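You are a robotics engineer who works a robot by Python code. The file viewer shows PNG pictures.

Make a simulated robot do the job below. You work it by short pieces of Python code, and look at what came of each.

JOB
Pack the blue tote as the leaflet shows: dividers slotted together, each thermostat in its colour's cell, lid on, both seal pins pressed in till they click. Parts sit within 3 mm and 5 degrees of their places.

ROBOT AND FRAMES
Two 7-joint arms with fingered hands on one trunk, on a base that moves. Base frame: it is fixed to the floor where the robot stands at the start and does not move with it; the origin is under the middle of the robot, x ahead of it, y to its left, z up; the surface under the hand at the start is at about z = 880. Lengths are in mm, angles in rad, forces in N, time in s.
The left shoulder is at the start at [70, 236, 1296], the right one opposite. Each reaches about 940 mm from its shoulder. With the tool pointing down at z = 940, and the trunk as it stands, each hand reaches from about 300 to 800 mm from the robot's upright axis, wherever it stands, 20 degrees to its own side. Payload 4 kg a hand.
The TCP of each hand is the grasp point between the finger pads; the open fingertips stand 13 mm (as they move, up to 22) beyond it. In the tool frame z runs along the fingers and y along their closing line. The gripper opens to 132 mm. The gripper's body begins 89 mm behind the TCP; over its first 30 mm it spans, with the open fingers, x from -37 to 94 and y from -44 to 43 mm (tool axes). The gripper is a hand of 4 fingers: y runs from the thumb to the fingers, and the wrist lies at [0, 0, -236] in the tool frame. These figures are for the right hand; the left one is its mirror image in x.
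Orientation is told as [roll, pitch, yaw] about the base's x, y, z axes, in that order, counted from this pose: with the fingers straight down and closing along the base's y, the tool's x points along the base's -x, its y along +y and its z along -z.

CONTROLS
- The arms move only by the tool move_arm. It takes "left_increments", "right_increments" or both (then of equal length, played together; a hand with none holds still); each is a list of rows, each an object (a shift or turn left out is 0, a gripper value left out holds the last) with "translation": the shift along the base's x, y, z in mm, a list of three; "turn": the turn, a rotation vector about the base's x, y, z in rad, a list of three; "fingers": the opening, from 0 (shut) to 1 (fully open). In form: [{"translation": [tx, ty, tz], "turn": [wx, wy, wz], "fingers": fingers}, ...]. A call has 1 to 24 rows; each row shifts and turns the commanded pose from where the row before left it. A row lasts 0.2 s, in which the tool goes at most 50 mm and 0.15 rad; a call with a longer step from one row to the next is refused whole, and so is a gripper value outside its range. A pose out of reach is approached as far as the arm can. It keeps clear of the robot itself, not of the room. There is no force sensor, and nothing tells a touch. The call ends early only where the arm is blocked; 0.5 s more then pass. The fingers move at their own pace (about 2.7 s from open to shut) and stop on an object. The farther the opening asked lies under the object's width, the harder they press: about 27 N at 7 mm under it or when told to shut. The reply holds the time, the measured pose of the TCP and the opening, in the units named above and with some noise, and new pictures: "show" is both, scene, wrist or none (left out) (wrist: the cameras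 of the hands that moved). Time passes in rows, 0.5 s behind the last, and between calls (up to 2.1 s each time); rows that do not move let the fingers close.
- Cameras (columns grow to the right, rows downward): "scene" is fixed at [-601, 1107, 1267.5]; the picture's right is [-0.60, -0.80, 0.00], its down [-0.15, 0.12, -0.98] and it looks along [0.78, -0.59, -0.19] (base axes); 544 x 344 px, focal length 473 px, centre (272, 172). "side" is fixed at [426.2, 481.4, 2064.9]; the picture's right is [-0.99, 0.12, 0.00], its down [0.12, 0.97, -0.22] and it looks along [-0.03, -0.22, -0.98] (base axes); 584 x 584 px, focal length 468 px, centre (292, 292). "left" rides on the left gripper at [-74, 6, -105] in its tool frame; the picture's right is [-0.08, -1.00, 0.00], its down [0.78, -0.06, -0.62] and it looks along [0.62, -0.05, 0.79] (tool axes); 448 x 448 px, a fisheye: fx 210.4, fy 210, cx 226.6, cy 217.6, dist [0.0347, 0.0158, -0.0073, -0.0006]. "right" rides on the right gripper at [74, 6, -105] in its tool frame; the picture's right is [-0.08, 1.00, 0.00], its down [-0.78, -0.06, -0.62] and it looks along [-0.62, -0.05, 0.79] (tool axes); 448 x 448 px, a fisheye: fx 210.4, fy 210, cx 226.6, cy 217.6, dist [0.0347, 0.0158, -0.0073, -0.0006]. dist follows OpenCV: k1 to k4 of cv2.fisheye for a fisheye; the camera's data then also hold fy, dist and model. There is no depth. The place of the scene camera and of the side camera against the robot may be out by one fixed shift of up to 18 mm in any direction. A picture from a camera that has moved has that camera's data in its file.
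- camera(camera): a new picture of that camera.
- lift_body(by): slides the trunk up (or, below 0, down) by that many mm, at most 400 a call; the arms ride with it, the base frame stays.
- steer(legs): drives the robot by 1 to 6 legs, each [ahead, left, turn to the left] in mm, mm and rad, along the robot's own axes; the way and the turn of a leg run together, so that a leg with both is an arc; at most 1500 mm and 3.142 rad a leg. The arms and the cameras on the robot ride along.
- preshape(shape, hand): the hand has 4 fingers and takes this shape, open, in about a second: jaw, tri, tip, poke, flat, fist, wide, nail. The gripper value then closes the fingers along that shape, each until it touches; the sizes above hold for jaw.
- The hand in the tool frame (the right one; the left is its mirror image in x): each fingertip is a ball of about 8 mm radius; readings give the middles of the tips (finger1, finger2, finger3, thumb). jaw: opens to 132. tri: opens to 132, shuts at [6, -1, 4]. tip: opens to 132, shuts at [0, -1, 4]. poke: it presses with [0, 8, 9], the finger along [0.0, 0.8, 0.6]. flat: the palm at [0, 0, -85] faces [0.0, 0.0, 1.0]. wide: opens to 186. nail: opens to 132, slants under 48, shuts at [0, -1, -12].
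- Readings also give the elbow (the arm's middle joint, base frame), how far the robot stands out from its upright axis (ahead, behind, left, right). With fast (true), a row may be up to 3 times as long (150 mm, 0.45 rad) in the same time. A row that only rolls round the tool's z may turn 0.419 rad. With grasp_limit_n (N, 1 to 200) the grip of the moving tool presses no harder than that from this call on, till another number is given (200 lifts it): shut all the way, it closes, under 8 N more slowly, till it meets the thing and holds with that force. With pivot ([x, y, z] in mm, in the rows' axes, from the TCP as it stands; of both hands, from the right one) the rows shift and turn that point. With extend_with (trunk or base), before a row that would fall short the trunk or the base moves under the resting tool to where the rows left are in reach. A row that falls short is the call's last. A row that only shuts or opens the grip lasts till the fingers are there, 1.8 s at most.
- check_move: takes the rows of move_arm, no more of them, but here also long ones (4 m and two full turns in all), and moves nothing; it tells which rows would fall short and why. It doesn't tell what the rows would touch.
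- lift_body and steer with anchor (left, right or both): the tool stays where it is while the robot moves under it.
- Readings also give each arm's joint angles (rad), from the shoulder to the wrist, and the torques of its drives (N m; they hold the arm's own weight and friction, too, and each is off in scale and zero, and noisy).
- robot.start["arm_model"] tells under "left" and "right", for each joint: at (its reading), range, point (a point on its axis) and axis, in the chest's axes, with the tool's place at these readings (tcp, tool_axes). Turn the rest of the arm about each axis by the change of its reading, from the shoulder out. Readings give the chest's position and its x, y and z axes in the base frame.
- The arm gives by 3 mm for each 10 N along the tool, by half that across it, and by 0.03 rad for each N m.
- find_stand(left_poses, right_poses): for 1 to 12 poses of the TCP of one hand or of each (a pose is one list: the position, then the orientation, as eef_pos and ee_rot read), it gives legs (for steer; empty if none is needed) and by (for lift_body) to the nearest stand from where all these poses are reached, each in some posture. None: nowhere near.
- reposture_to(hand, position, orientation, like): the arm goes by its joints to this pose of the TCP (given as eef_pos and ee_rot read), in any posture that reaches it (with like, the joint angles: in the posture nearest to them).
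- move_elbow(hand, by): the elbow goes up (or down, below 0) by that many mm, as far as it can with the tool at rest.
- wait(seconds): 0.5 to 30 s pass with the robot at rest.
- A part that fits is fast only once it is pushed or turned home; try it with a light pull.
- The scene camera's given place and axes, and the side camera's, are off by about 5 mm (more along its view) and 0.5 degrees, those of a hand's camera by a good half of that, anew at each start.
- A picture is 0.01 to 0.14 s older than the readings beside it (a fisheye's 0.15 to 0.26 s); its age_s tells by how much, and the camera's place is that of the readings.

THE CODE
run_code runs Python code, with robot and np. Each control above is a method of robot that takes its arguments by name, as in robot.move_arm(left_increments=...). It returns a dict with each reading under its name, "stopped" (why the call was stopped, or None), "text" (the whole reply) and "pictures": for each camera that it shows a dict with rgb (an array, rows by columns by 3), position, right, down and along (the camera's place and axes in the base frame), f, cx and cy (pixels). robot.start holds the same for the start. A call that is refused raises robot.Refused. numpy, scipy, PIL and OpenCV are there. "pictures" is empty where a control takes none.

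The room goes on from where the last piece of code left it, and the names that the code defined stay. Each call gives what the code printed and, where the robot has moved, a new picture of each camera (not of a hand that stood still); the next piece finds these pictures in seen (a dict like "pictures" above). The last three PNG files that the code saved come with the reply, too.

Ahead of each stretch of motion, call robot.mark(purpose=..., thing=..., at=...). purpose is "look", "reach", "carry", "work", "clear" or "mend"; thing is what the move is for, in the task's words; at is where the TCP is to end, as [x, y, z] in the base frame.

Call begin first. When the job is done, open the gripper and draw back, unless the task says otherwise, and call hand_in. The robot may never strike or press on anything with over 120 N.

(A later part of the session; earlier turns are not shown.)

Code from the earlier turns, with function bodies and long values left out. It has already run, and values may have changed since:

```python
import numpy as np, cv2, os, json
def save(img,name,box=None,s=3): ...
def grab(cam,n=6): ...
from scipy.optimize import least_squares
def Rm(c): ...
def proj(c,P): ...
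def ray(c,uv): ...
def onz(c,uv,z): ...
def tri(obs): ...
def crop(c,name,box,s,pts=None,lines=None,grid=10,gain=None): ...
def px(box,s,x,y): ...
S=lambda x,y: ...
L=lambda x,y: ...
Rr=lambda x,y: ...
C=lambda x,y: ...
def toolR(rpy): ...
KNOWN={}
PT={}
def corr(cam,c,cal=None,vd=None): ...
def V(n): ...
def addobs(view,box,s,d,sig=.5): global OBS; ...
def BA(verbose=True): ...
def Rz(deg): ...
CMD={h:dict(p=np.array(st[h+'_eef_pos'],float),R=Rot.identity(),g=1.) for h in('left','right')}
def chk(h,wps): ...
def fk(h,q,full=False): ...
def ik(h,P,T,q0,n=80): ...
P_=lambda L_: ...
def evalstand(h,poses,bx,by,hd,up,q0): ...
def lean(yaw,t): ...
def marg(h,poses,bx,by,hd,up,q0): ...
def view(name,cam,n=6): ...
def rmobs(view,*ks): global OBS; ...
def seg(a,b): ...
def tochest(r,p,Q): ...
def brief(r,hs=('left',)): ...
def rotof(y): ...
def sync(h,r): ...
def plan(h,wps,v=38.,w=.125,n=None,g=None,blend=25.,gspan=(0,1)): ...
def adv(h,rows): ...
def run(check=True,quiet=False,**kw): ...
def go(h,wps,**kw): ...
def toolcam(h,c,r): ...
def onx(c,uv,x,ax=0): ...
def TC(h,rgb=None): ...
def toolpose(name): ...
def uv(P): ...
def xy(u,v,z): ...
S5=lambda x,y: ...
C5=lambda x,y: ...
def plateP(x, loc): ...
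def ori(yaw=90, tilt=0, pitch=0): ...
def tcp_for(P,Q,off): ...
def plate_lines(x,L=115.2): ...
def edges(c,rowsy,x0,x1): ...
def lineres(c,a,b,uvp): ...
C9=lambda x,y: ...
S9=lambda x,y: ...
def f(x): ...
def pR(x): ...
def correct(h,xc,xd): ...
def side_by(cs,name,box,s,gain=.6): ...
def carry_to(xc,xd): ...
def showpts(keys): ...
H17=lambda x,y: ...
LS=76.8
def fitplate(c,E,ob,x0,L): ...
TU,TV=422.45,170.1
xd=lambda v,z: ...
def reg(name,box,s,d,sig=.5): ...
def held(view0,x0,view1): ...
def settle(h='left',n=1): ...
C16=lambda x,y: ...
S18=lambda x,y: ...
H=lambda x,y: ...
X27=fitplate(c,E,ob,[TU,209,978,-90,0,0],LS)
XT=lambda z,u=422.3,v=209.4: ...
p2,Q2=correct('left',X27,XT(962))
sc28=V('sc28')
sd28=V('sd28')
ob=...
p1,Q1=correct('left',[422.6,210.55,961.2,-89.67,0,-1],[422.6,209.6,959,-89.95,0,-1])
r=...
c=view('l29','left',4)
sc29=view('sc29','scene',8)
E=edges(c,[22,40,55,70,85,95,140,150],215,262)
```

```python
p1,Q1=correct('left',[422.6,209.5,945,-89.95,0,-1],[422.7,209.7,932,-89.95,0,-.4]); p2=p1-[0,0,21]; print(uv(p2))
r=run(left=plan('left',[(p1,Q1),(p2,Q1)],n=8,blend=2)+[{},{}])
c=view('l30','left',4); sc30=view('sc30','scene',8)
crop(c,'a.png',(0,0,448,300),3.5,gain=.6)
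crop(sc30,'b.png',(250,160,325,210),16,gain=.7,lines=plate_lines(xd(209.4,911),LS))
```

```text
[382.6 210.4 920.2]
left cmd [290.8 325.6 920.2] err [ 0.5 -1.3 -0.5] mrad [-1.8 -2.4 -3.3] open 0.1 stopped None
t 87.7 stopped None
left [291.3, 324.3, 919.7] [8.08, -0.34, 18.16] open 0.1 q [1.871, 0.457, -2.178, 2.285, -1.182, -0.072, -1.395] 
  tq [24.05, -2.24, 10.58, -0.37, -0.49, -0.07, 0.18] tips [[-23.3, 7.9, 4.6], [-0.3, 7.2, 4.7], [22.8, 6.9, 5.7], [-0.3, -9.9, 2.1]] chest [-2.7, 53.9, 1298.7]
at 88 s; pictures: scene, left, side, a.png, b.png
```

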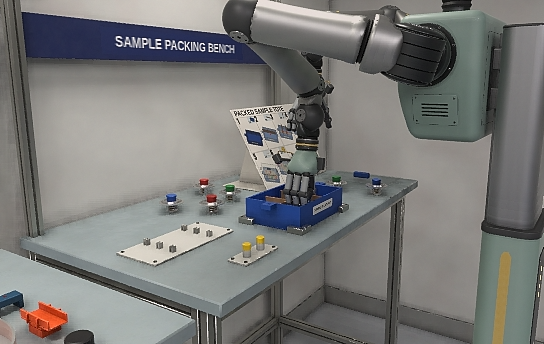

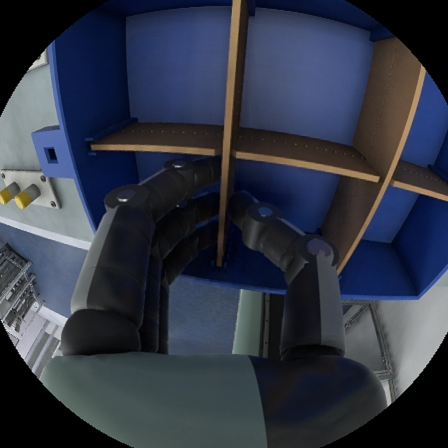

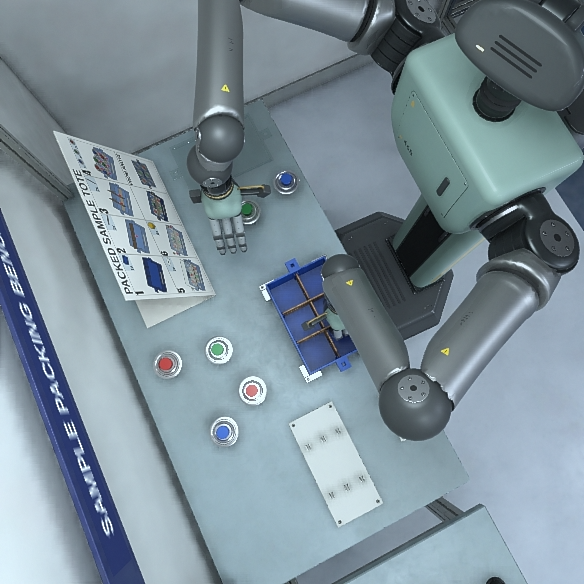

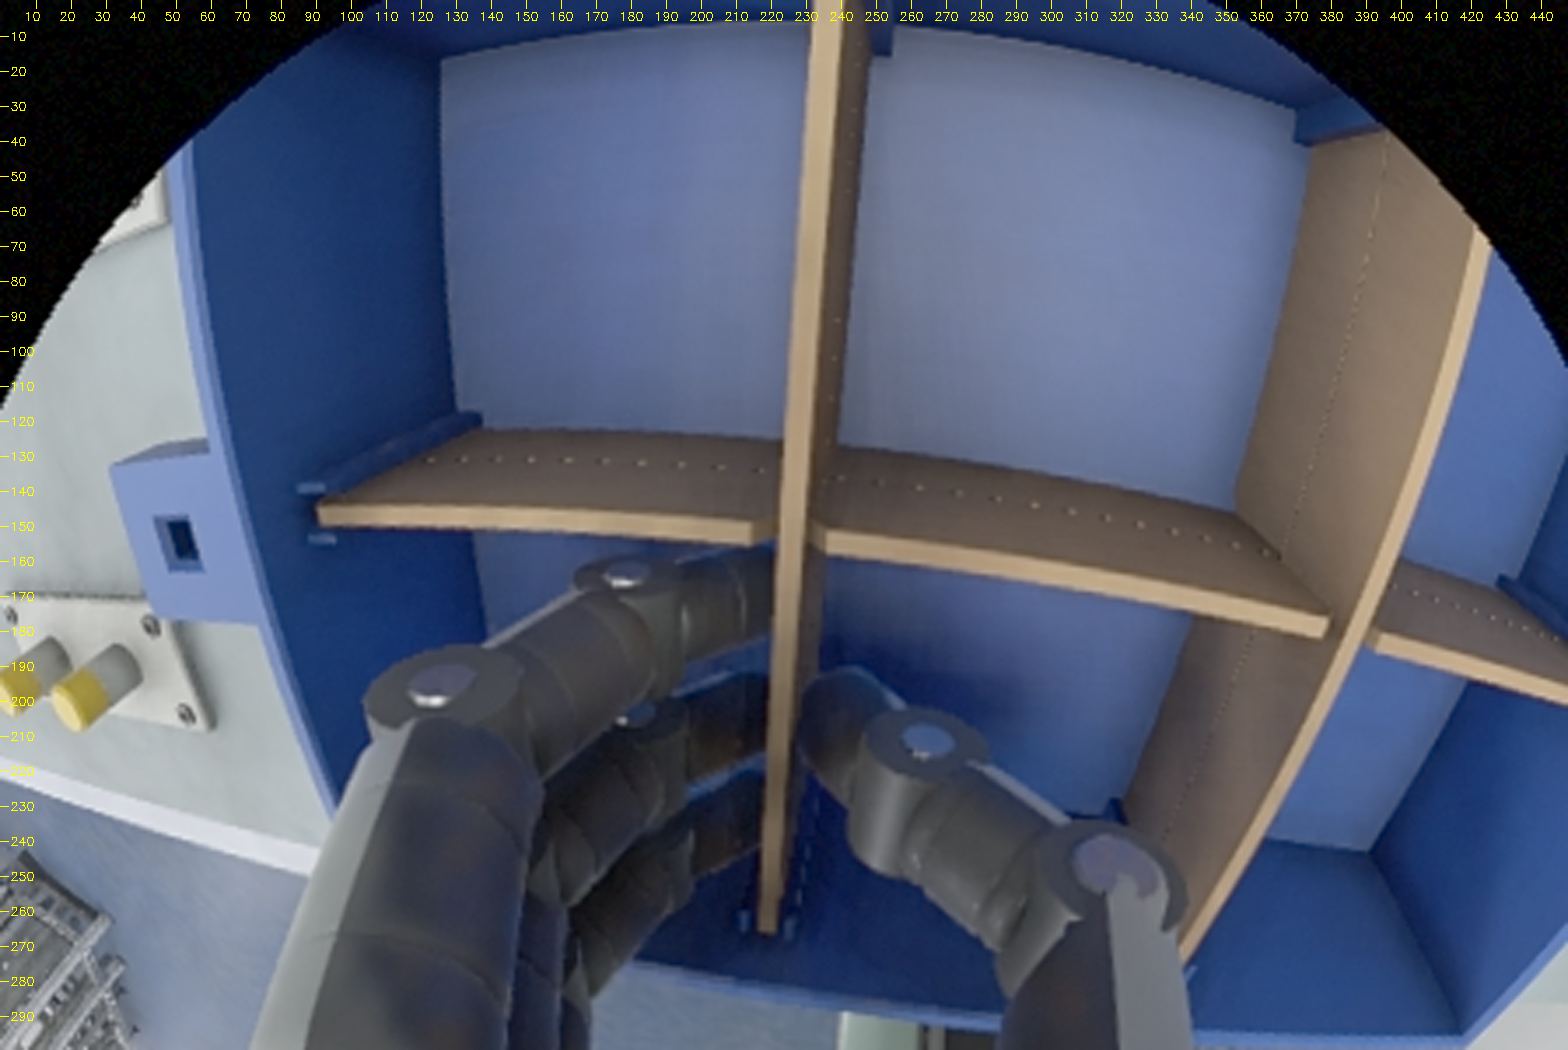

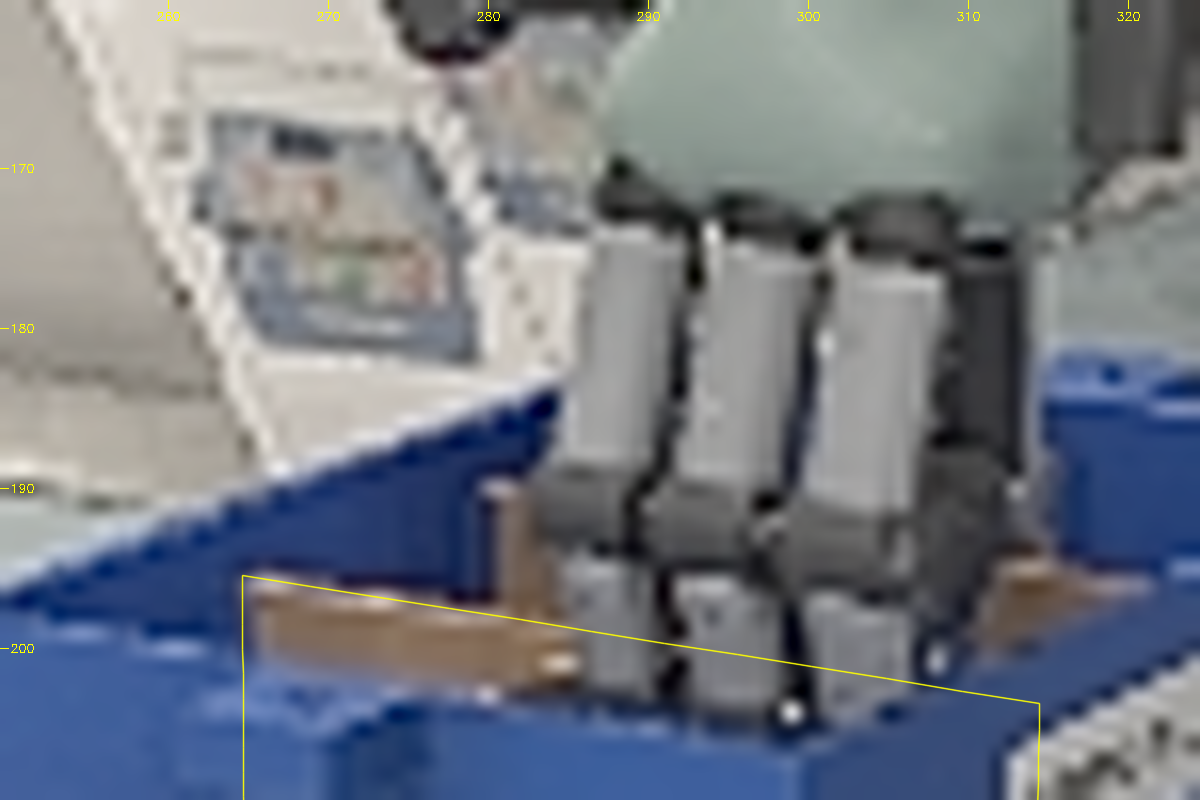

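```python
robot.mark(purpose='work',thing='second short divider',at=(CMD['left']['p']-[0,0,3]).tolist())
r=run(left=[dict(translation=[0,0,-3]),{}])
robot.mark(purpose='clear',thing='second short divider',at=xy(384,210,990).tolist())
r=run(left=[dict(fingers=17/132)],quiet=True)
p=uv(CMD['left']['p'])
robot.mark(purpose='reach',thing='red thermostat',at=xy(643.4,262.1,925).tolist())
r=run(left=plan('left',[(xy(p[0],p[1],992),None),(xy(520,235,1000),ori(22,0))],v=42,blend=22,g=60/132,gspan=(.45,1)))
r=robot.preshape(shape='tip',hand='left'); CMD['left']['g']=1.; brief(r)
c=view('l31','left',4); sd31=view('sd31','side',6); sc31=view('sc31','scene',6)
crop(sc31,'a.png',(160,100,360,240),7,gain=.7)
crop(c,'b.png',(0,0,448,448),3,gain=.7,pts=[PT[k] for k in PT if k not in KNOWN],grid=20)
```

```text
left cmd [290.8 325.6 917.2] err [-0.8 -0.6  1.2] mrad [-0.8 -2.1 -1.2] open 0.2 stopped None
t 88.2 stopped None
left [290.0, 325.0, 918.4] [8.14, -0.34, 18.28] open 0.2 q [1.868, 0.457, -2.18, 2.285, -1.18, -0.077, -1.395] 
  tq [22.2, -2.91, 9.43, -0.68, -0.28, -0.07, 0.12] tips [[-23.0, 7.7, 4.9], [-0.3, 7.2, 4.7], [22.9, 6.6, 6.4], [-0.3, -9.9, 2.1]] chest [-2.9, 53.7, 1298.8]
left cmd [290.8 325.6 917.2] err [-0.2 -0.6  1.2] mrad [-2.1 -1.5 -2.3] open 16.7 stopped None
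left cmd [ 412.3  394.5 1000. ] err [ 0.9  0.1 -0.7] mrad [-2.3 -2.  -1.9] open 59.1 stopped None
t 91.9 stopped None
left [413.2, 394.6, 999.3] [-0.17, 0.0, 41.31] open 59.1 q [2.004, 0.644, -2.11, 1.929, -1.197, 0.223, -1.491] 
  tq [26.71, -4.49, 12.84, -2.11, -0.29, -0.09, 0.16] tips [[-23.5, 38.2, 5.5], [0.3, 37.6, 4.9], [22.8, 37.4, 5.1], [0.0, -39.2, 4.3]] chest [-2.2, 55.3, 1296.9]
t 92.8 stopped None
left [413.1, 394.5, 999.4] [-0.17, 0.0, 41.31] open 131.6 q [2.004, 0.644, -2.11, 1.929, -1.197, 0.225, -1.491] 
  tq [26.27, -4.35, 12.71, -2.19, -0.22, -0.06, 0.14] tips [[-22.9, 99.4, -8.9], [-0.1, 73.5, 5.7], [22.7, 99.1, -8.8], [0.7, -74.4, 3.3]] chest [-2.2, 55.2, 1296.9]
at 93 s; pictures: scene, left, side, a.png, b.png
```

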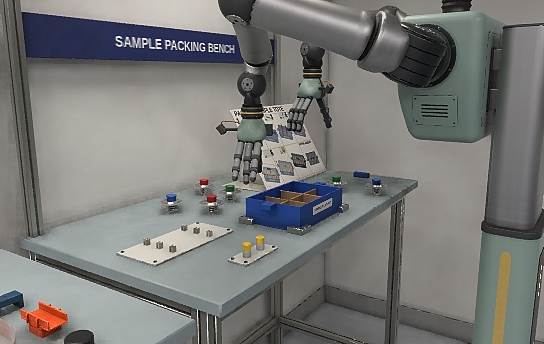

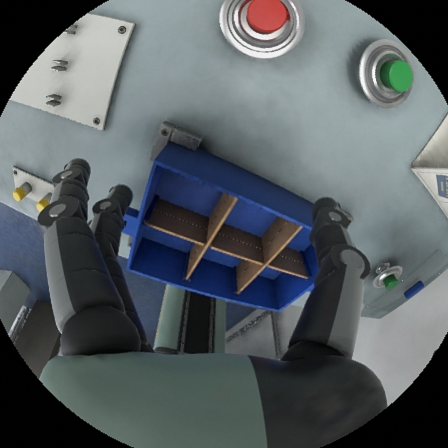

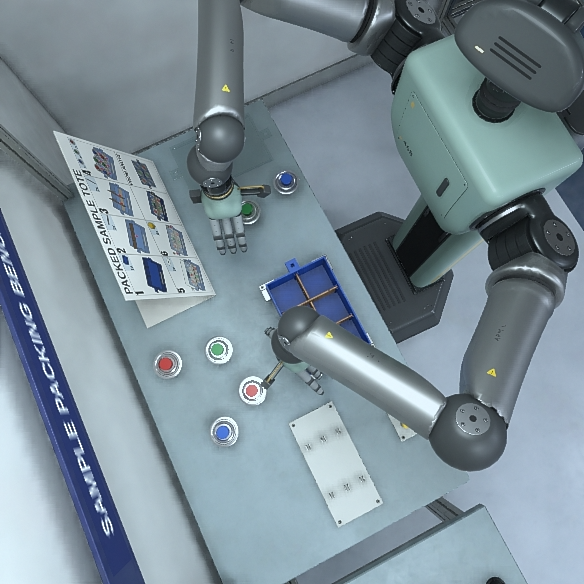

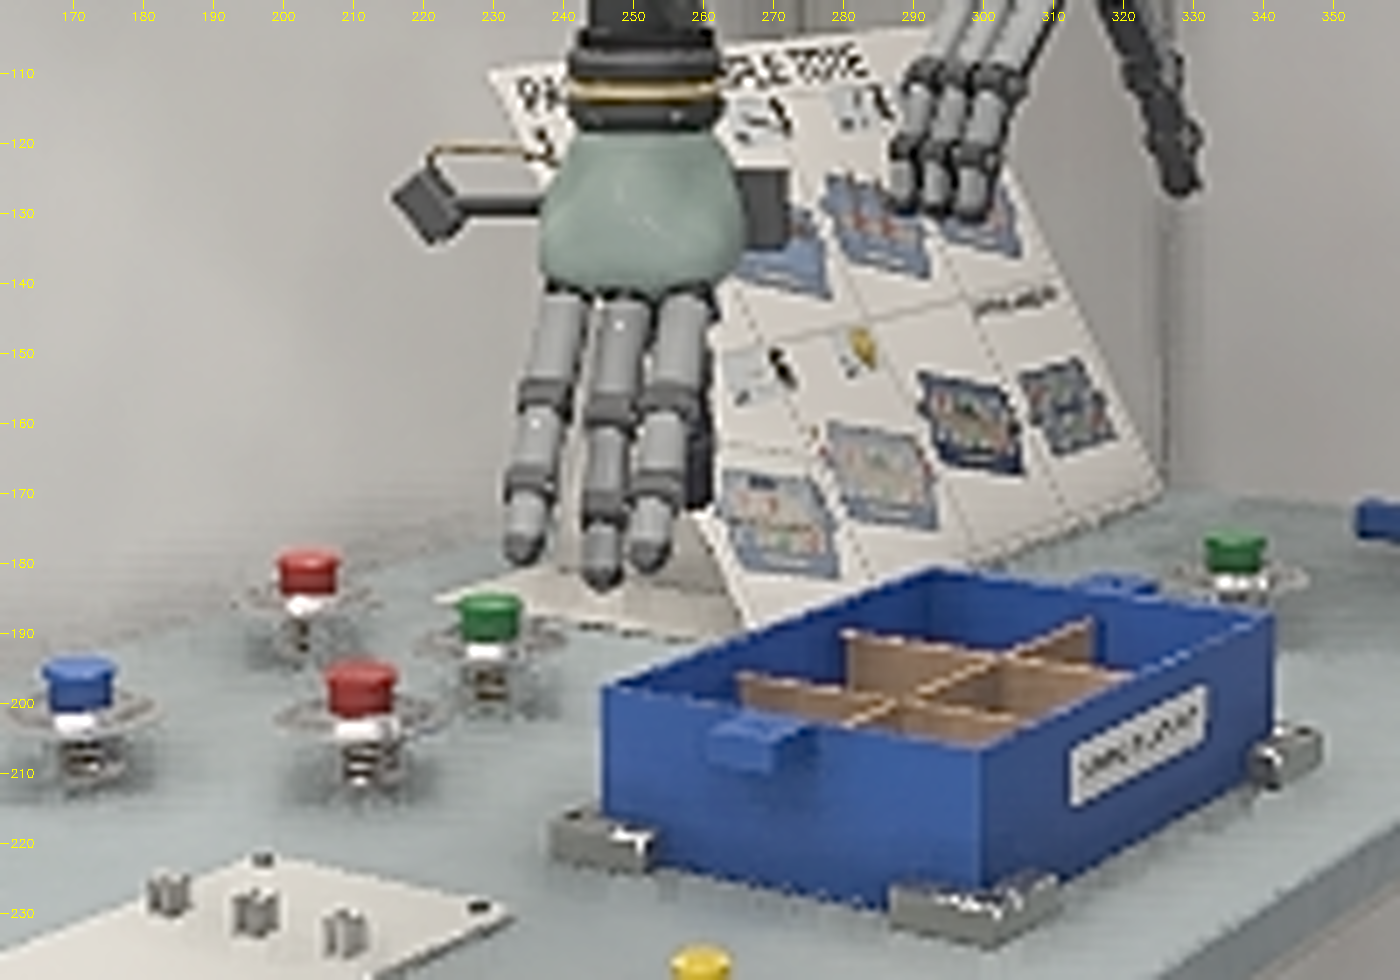

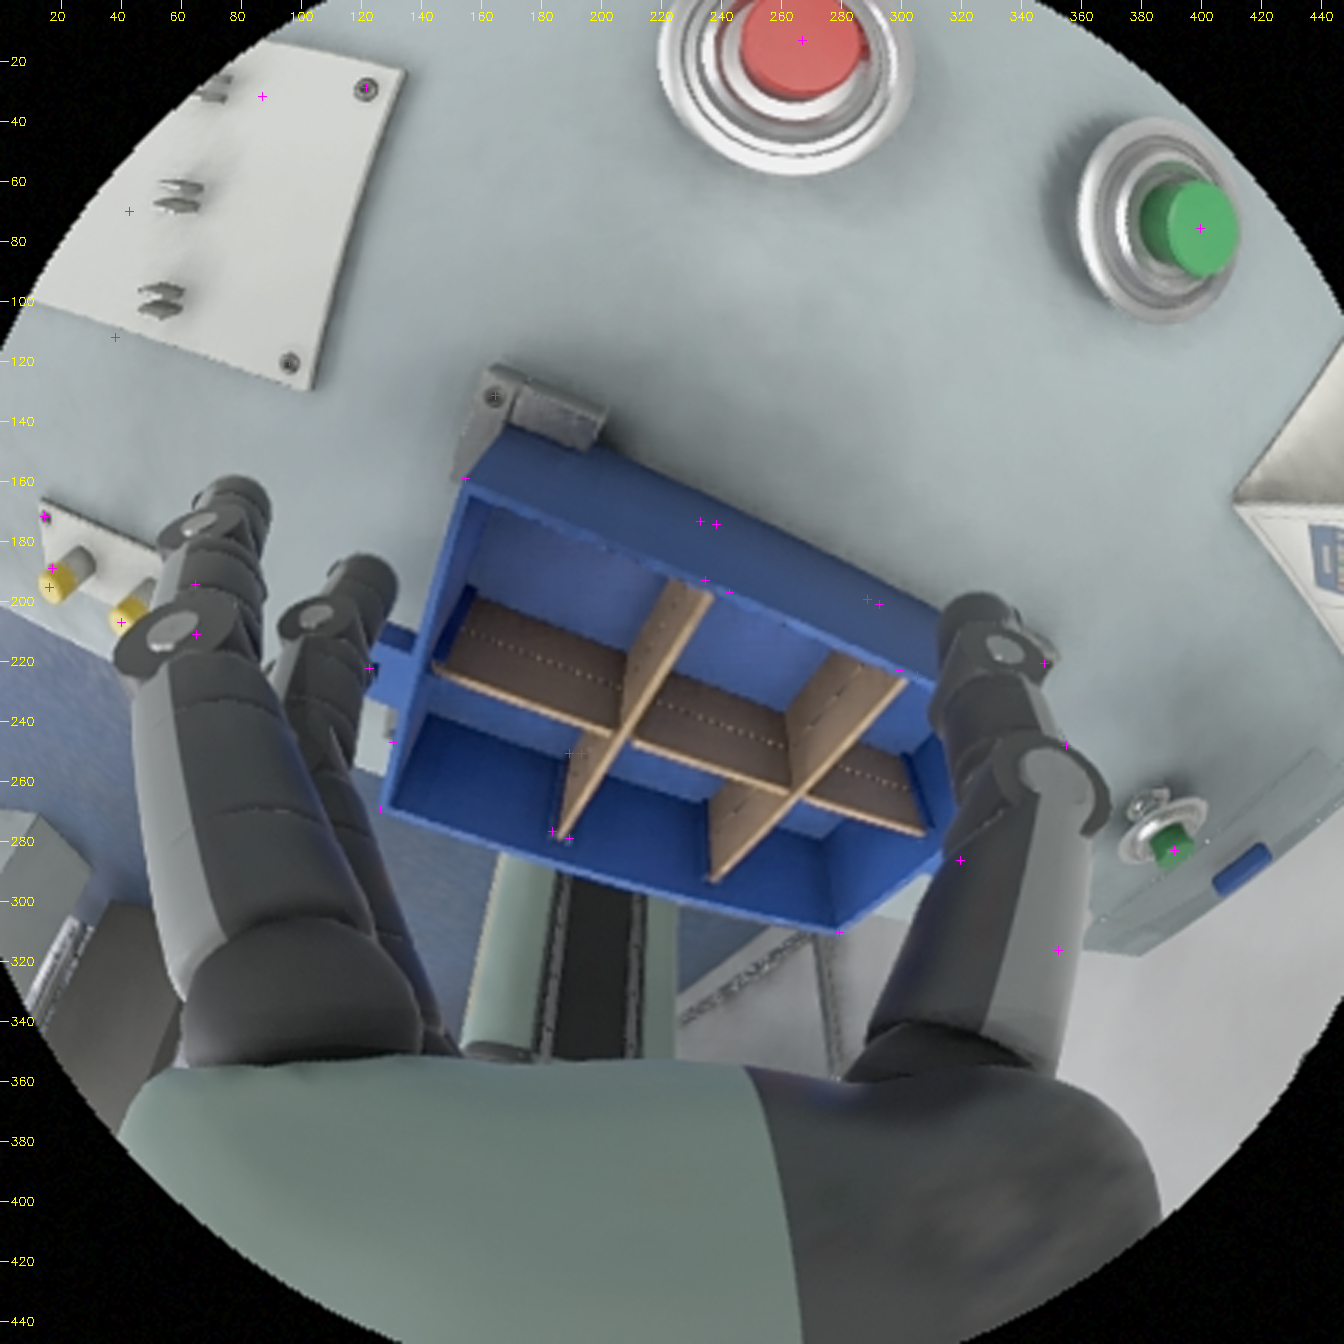

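```python
robot.mark(purpose='reach',thing='red thermostat',at=xy(643.4,262.1,925).tolist())
Qt=ori(10,0)
r=run(left=plan('left',[(xy(643.4,262.1,985),Qt),(xy(643.4,262.1,958),Qt)],n=10,blend=22,g=46/132)+[{},{}])
c=view('l32','left',6); sc32=view('sc32','scene',6)
def circ(P,rad,n=36):
    a=np.linspace(0,2*np.pi,n+1); q=np.array(P)+rad*np.stack([np.cos(a),np.sin(a),0*a],1); return list(zip(q[:-1],q[1:]))
crop(c,'a.png',(150,100,310,250),8,gain=.7,pts=[PT['redN']],lines=circ(PT['redN'],13))
crop(sc32,'b.png',(170,140,260,225),12,gain=.7)
```

```text
left cmd [519.6 461.1 958. ] err [-0.1 -0.  -0.9] mrad [-0.9 -0.5 -5.5] open 46.3 stopped None
t 95.7 stopped None
left [519.5, 461.1, 957.1] [-0.06, 0.0, 29.11] open 46.3 q [1.855, 0.463, -2.192, 1.356, -1.136, 0.347, -2.046] 
  tq [32.9, -2.76, 11.57, -2.66, -0.2, -0.1, 0.17] tips [[-23.0, 101.4, -11.2], [-0.3, 30.6, 5.1], [23.8, 103.2, -11.9], [0.2, -33.1, 4.2]] chest [-1.7, 55.4, 1296.9]
at 96 s; pictures: scene, left, side, a.png, b.png
```

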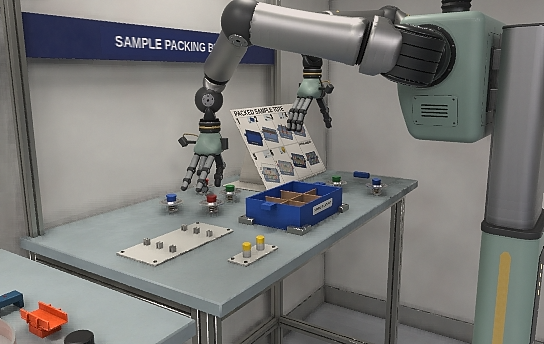

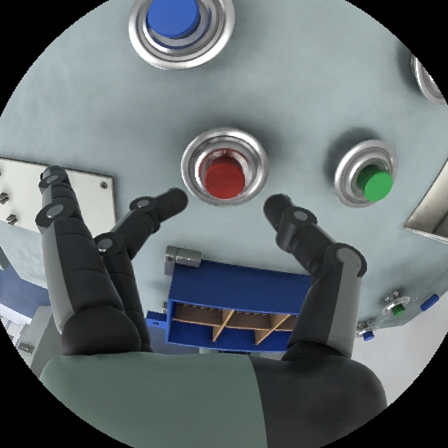

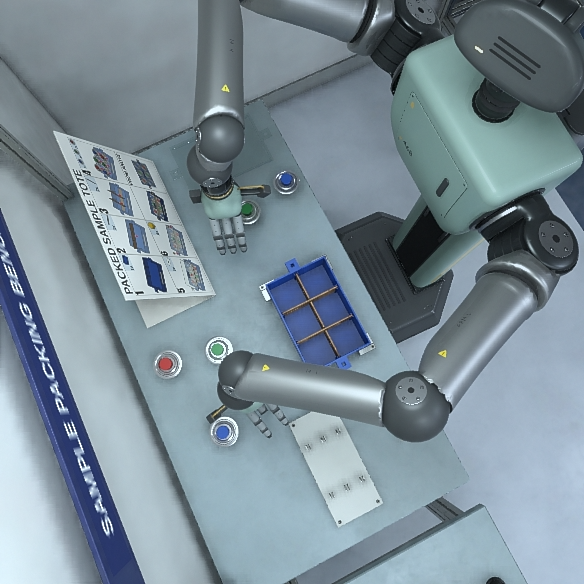

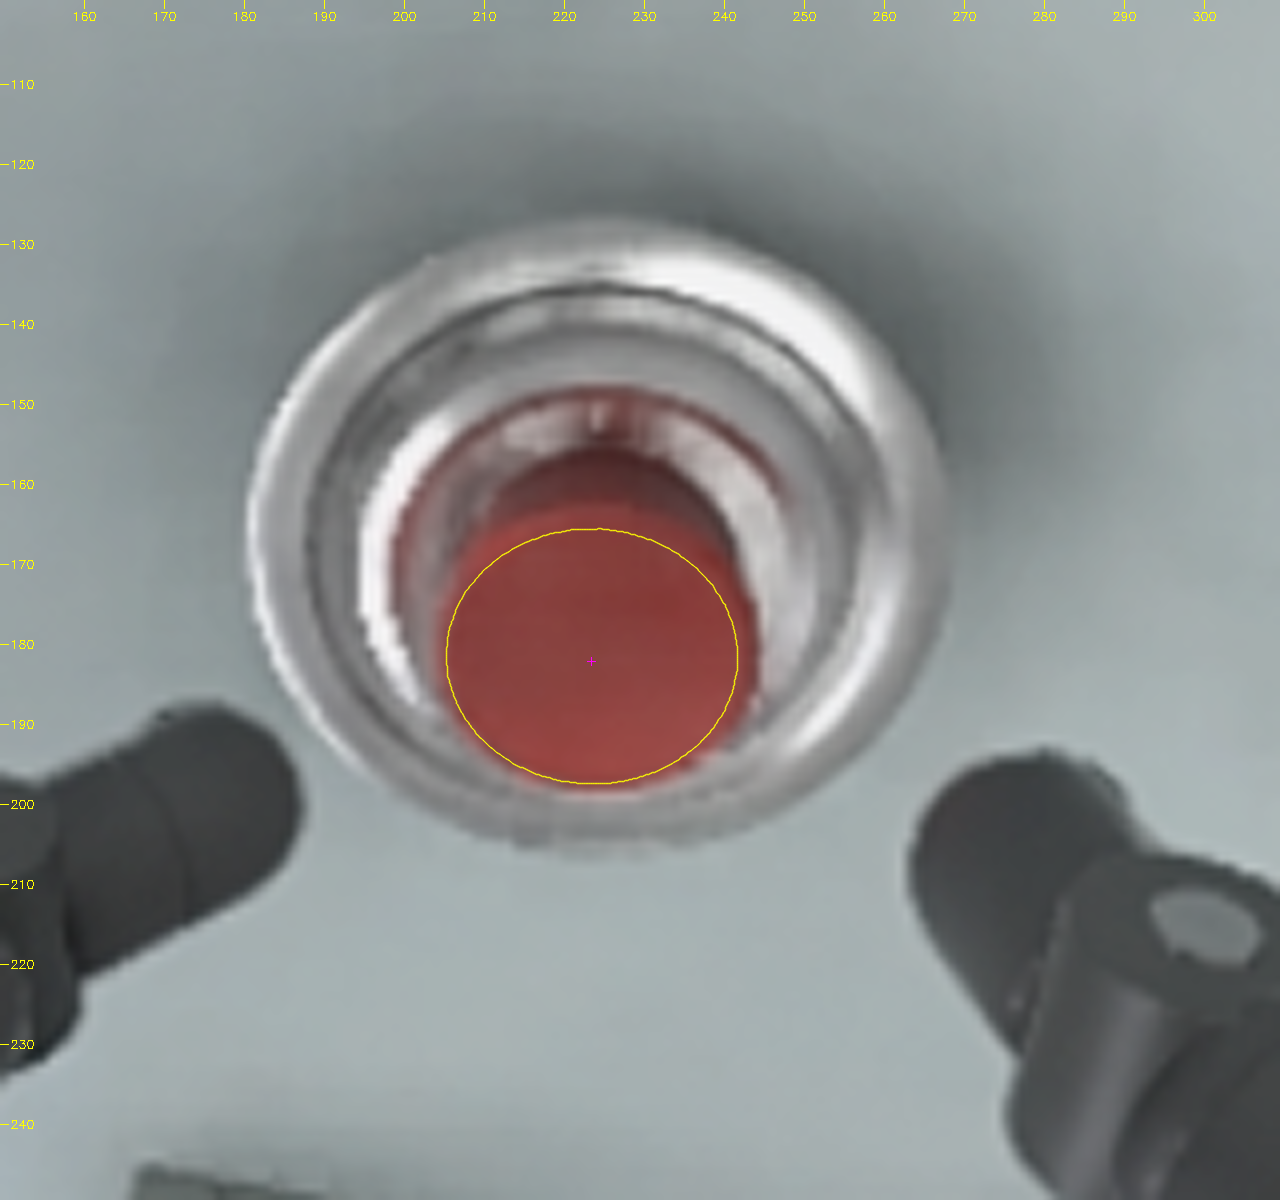

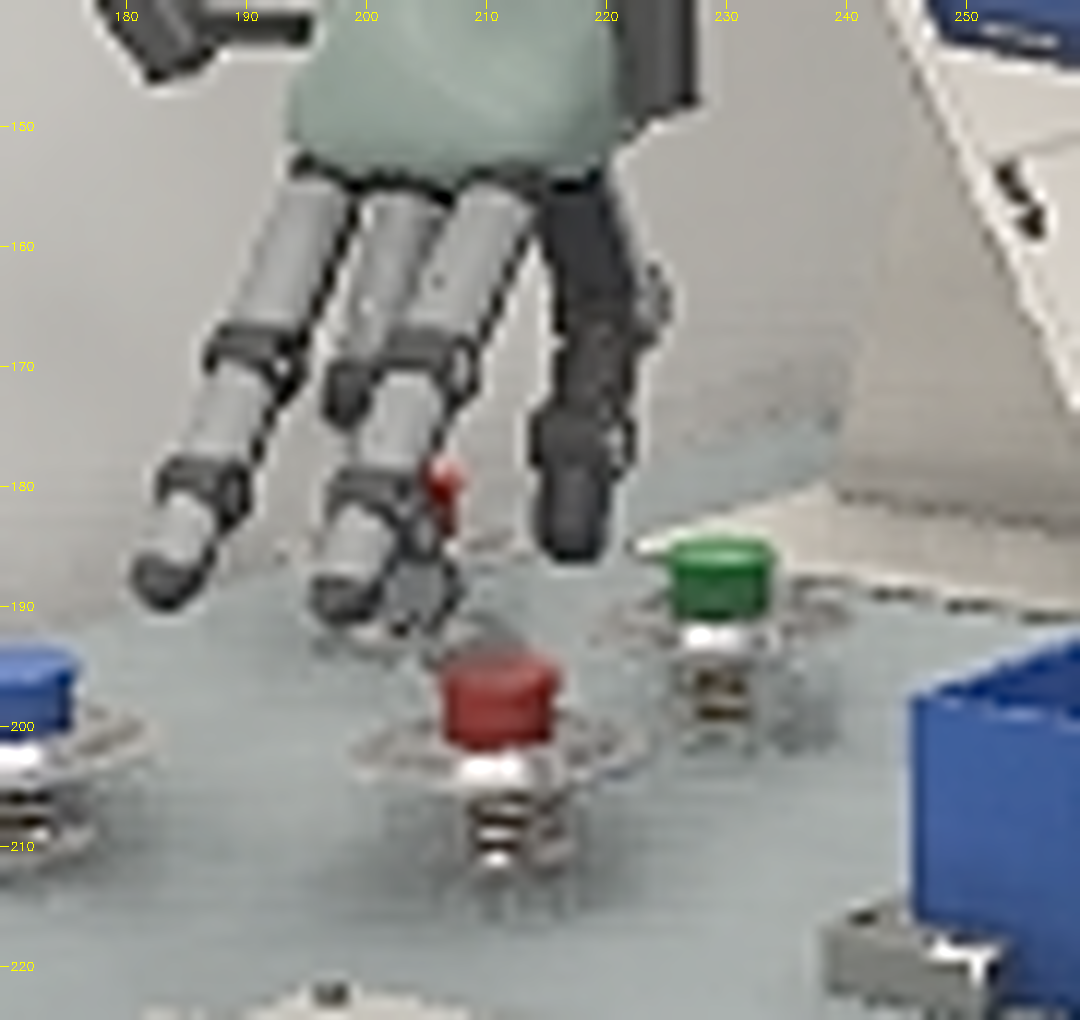

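```python
Z=lambda x,y:px((150,100),8,x,y)
def fitc(P):
    P=np.array(P); s_=least_squares(lambda x:np.hypot(P[:,0]-x[0],P[:,1]-x[1])-x[2],[*P[:,:2].mean(0),15],loss='soft_l1',f_scale=.3); return s_.x
for nm,pts_,zs in(('lip',[(433,655),(762,650),(597,794),(470,750),(725,750)],(927,926)),('foot',[(600,448),(520,475),(680,475),(720,520)],(915,913,911)),('flange',[(248,520),(953,545),(605,218),(600,858),(350,315),(850,320),(370,775),(850,775)],(911,909,907))):
    for z in zs: print(nm,z,fitc([uv(onz(c,Z(*q),z)) for q in pts_]))
tcc=TC('left'); print('pads',onx(tcc,Z(305,800),0),onx(tcc,Z(908,865),0))
def capfit(c,col,P0,rad=14.3,show=None):
    """fit the far half of the cap's outline; P0 = guess of top centre (base frame)"""
    im=c['rgb'].astype(float); ch={'r':0,'g':1,'b':2}[col]
    sc_=im[...,ch]-np.mean(np.delete(im,ch,2),2) if col!='g' else im[...,1]-np.maximum(im[...,0],im[...,2])
    if col=='b': sc_=im[...,2]-im[...,0]
    from scipy.ndimage import map_coordinates
    P=np.array(P0,float); away=np.arctan2(*(P-c['position'])[[1,0]])
    for it in range(3):
        pts_=[]
        for a in away+np.radians(np.arange(-75,76,7.5)):
            rr=np.arange(rad-5,rad+4.5,.1); q=P+rr[:,None]*[np.cos(a),np.sin(a),0]; w=proj(c,q)
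            s_=map_coordinates(sc_,[w[:,1],w[:,0]],order=1); hi=np.median(s_[:15]); lo=s_[-25:].min()
            if hi-lo<20: continue
            i=np.argmax(s_<(hi+lo)/2); pts_.append(q[i])
        pts_=np.array(pts_)
        s_=least_squares(lambda x:np.hypot(pts_[:,0]-x[0],pts_[:,1]-x[1])-rad,P[:2],loss='soft_l1',f_scale=.3); P[:2]=s_.x
    print('cap',uv(P),'n',len(pts_),'rms',round(float(np.sqrt(np.mean(s_.fun**2))),2),'free fit',fitc(uv(pts_)))
    return P
Pc=capfit(c,'r',PT['redN']-[0,0,.7]); p32,T32=toolpose('l32'); print(T32.T@(Pc-p32),uv(p32),uv(r['left_eef_pos']))
```

```text
lip 927 [643.5 262.   14.8]
lip 926 [642.9 261.9  14.9]
foot 915 [646.9 262.6  12.1]
foot 913 [645.9 262.4  12.3]
foot 911 [645.  262.2  12.4]
flange 911 [645.  262.2  34.4]
flange 909 [644.  262.   34.9]
flange 907 [643.1 261.8  35.3]
pads [ 0.  23.   5.5] [  0.  -23.5   2.2]
cap [643.3 262.  926.7] n 21 rms 0.21 free fit [644.  262.2  14.9]
[ 0.   0.7 31. ] [643.5 261.3 957.7] [643.3 262.1 957.1]
at 96 s; pictures: none, as the robot has not moved
```

```python
Pg=CMD['left']['p']+[(Pc-p32)[0],(Pc-p32)[1],0]+T32@[0,.3,0]; Pg[2]=924.5; print(uv(Pg))
r=run(left=plan('left',[(Pg,Qt)],n=4,g=38/132)+[{},dict(fingers=18/132)],grasp_limit_n=12)
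cg=view('l33','left',3)
robot.mark(purpose='carry',thing='red thermostat',at=xy(383.4,91.5,927.5).tolist())
r=run(left=plan('left',[(Pg+[0,0,25],None)],n=3)+[{}])
c=view('l34','left',4); sc34=view('sc34','scene',6)
side_by([cg,c],'a.png',(155,120,295,260),5,gain=.7)
crop(sc34,'b.png',(170,140,260,225),12,gain=.7)
```

```text
[643.2 263.1 924.5]
left cmd [519.1 462.  924.5] err [-0.9 -1.6  0.8] mrad [ 0.9  0.5 -5.5] open 27.6 stopped None
t 98.1 stopped None
left [518.2, 460.4, 925.3] [0.06, 0.0, 29.11] open 27.6 q [1.794, 0.452, -2.203, 1.328, -1.094, 0.316, -2.049] 
  tq [31.51, -3.85, 11.08, -2.63, -0.04, 0.06, 0.14] tips [[-23.5, 94.3, -6.1], [0.5, 20.7, 5.0], [23.4, 95.2, -6.9], [0.2, -22.9, 2.7]] chest [-1.9, 55.2, 1297.0]
left cmd [519.1 462.  949.5] err [ 0.2 -1.5 -1.2] mrad [-0.9 -0.5 -5.5] open 26.1 stopped None
t 99.2 stopped None
left [519.3, 460.5, 948.3] [-0.06, 0.0, 29.11] open 26.1 q [1.836, 0.463, -2.19, 1.349, -1.129, 0.335, -2.047] 
  tq [33.05, -3.63, 11.74, -3.19, -0.24, 0.0, 0.09] tips [[-23.5, 78.7, 3.8], [0.1, 19.8, 4.7], [22.8, 78.8, 2.9], [0.2, -22.9, 2.7]] chest [-2.6, 54.9, 1297.0]
at 99 s; pictures: scene, left, side, a.png, b.png
```

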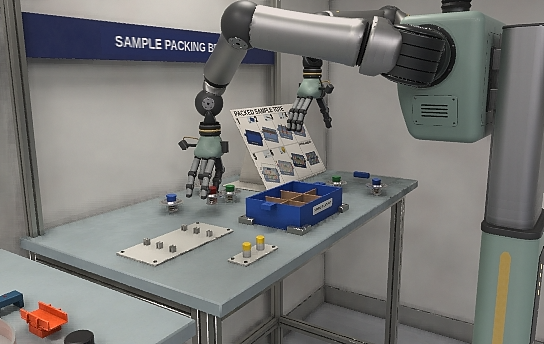

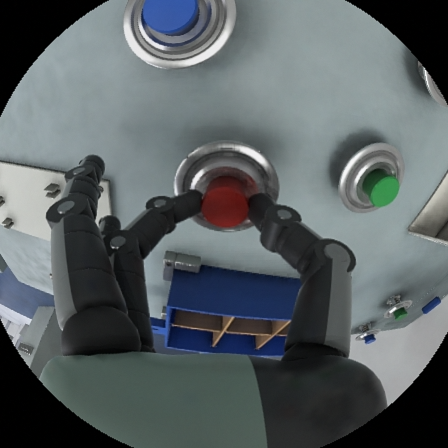

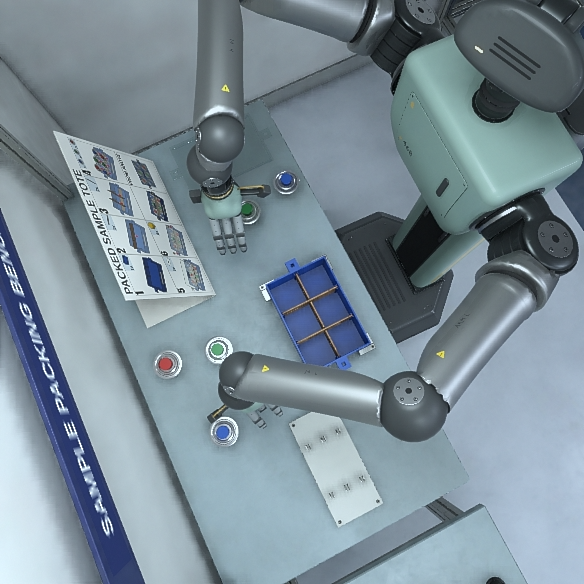

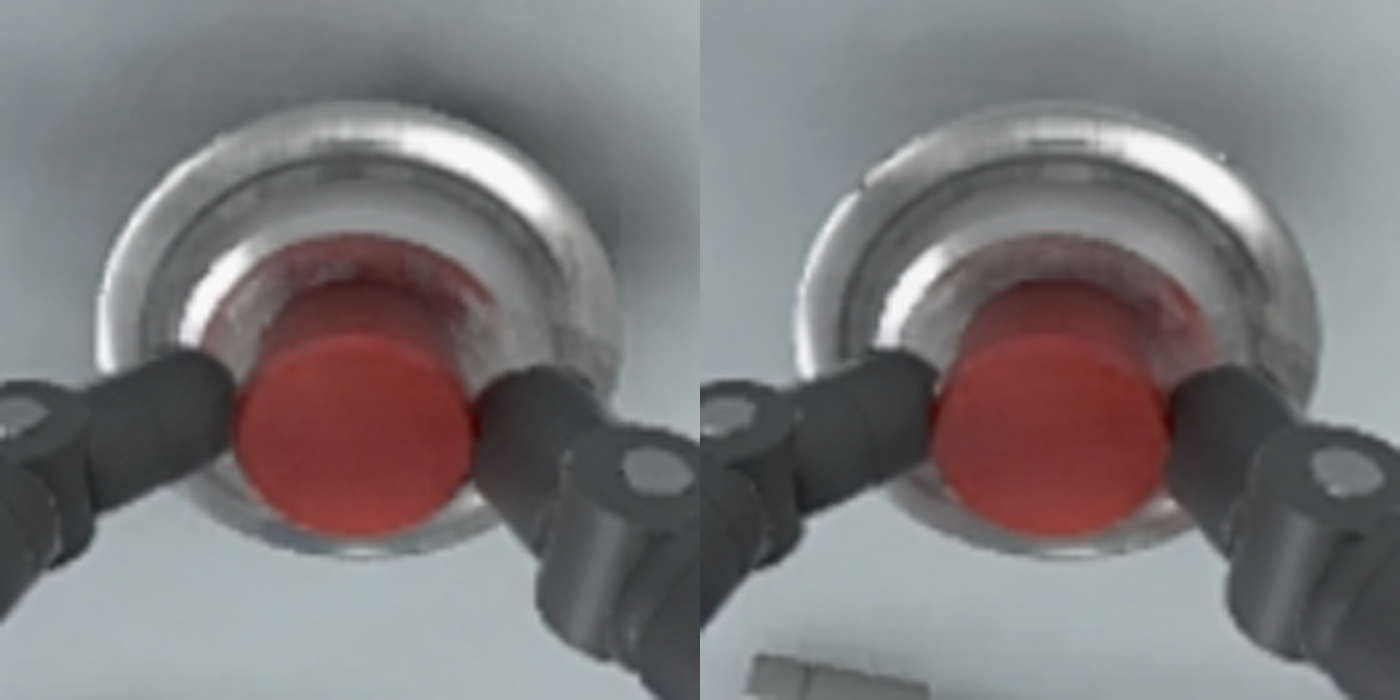

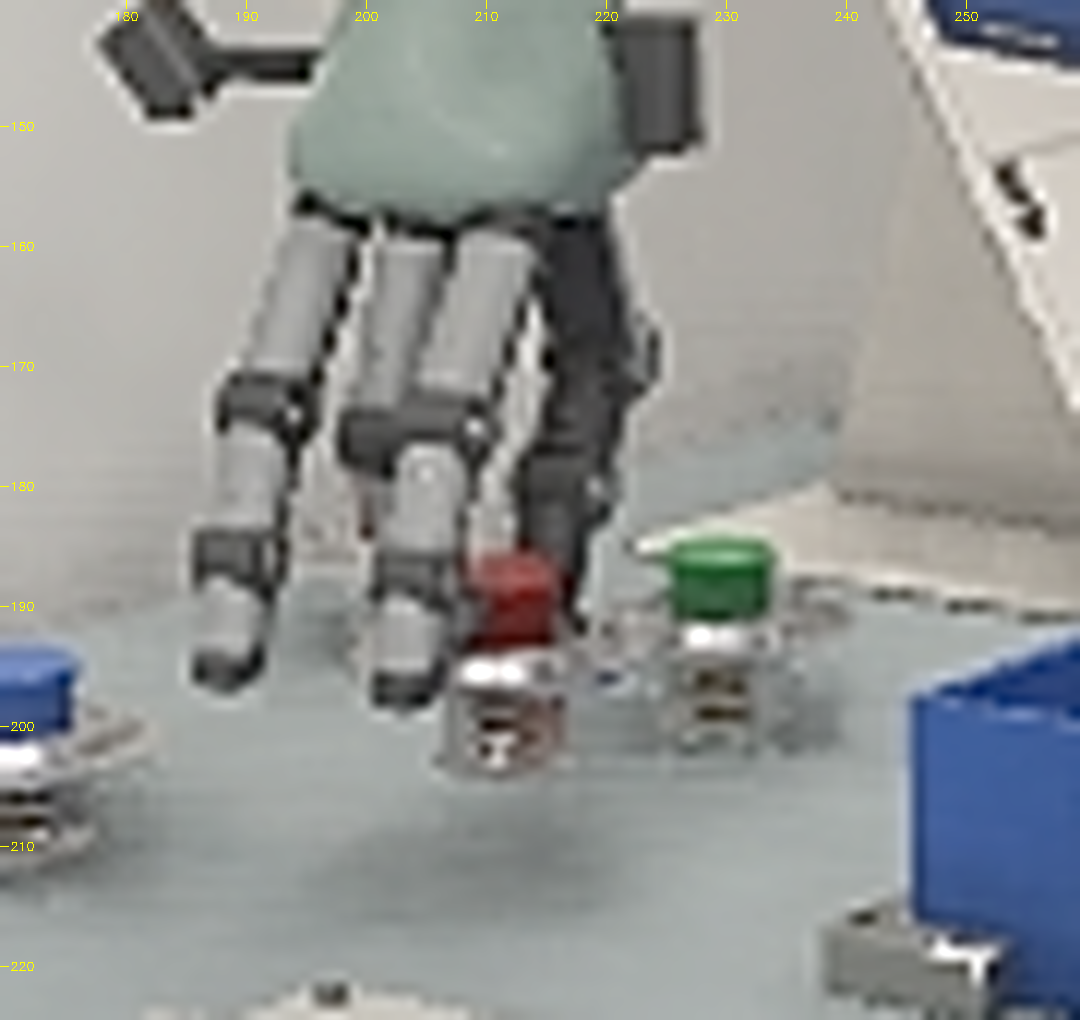

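```python
r=robot.wait(seconds=1.0); brief(r)
c=view('l35','left',4); sc35=view('sc35','scene',6)
crop(c,'a.png',(30,120,330,340),5,gain=.5)
crop(sc35,'b.png',(170,140,260,225),12,gain=.7)
```

```text
t 100.2 stopped None
left [519.2, 461.2, 949.4] [-0.06, 0.0, 29.11] open 26.1 q [1.838, 0.463, -2.19, 1.349, -1.129, 0.337, -2.049] 
  tq [32.78, -3.34, 11.76, -2.9, -0.19, -0.1, 0.13] tips [[-23.2, 77.3, 4.2], [0.1, 19.8, 4.7], [22.5, 77.6, 3.8], [0.2, -22.9, 2.7]] chest [-2.7, 55.0, 1297.0]
at 100 s; pictures: scene, side, a.png, b.png
```

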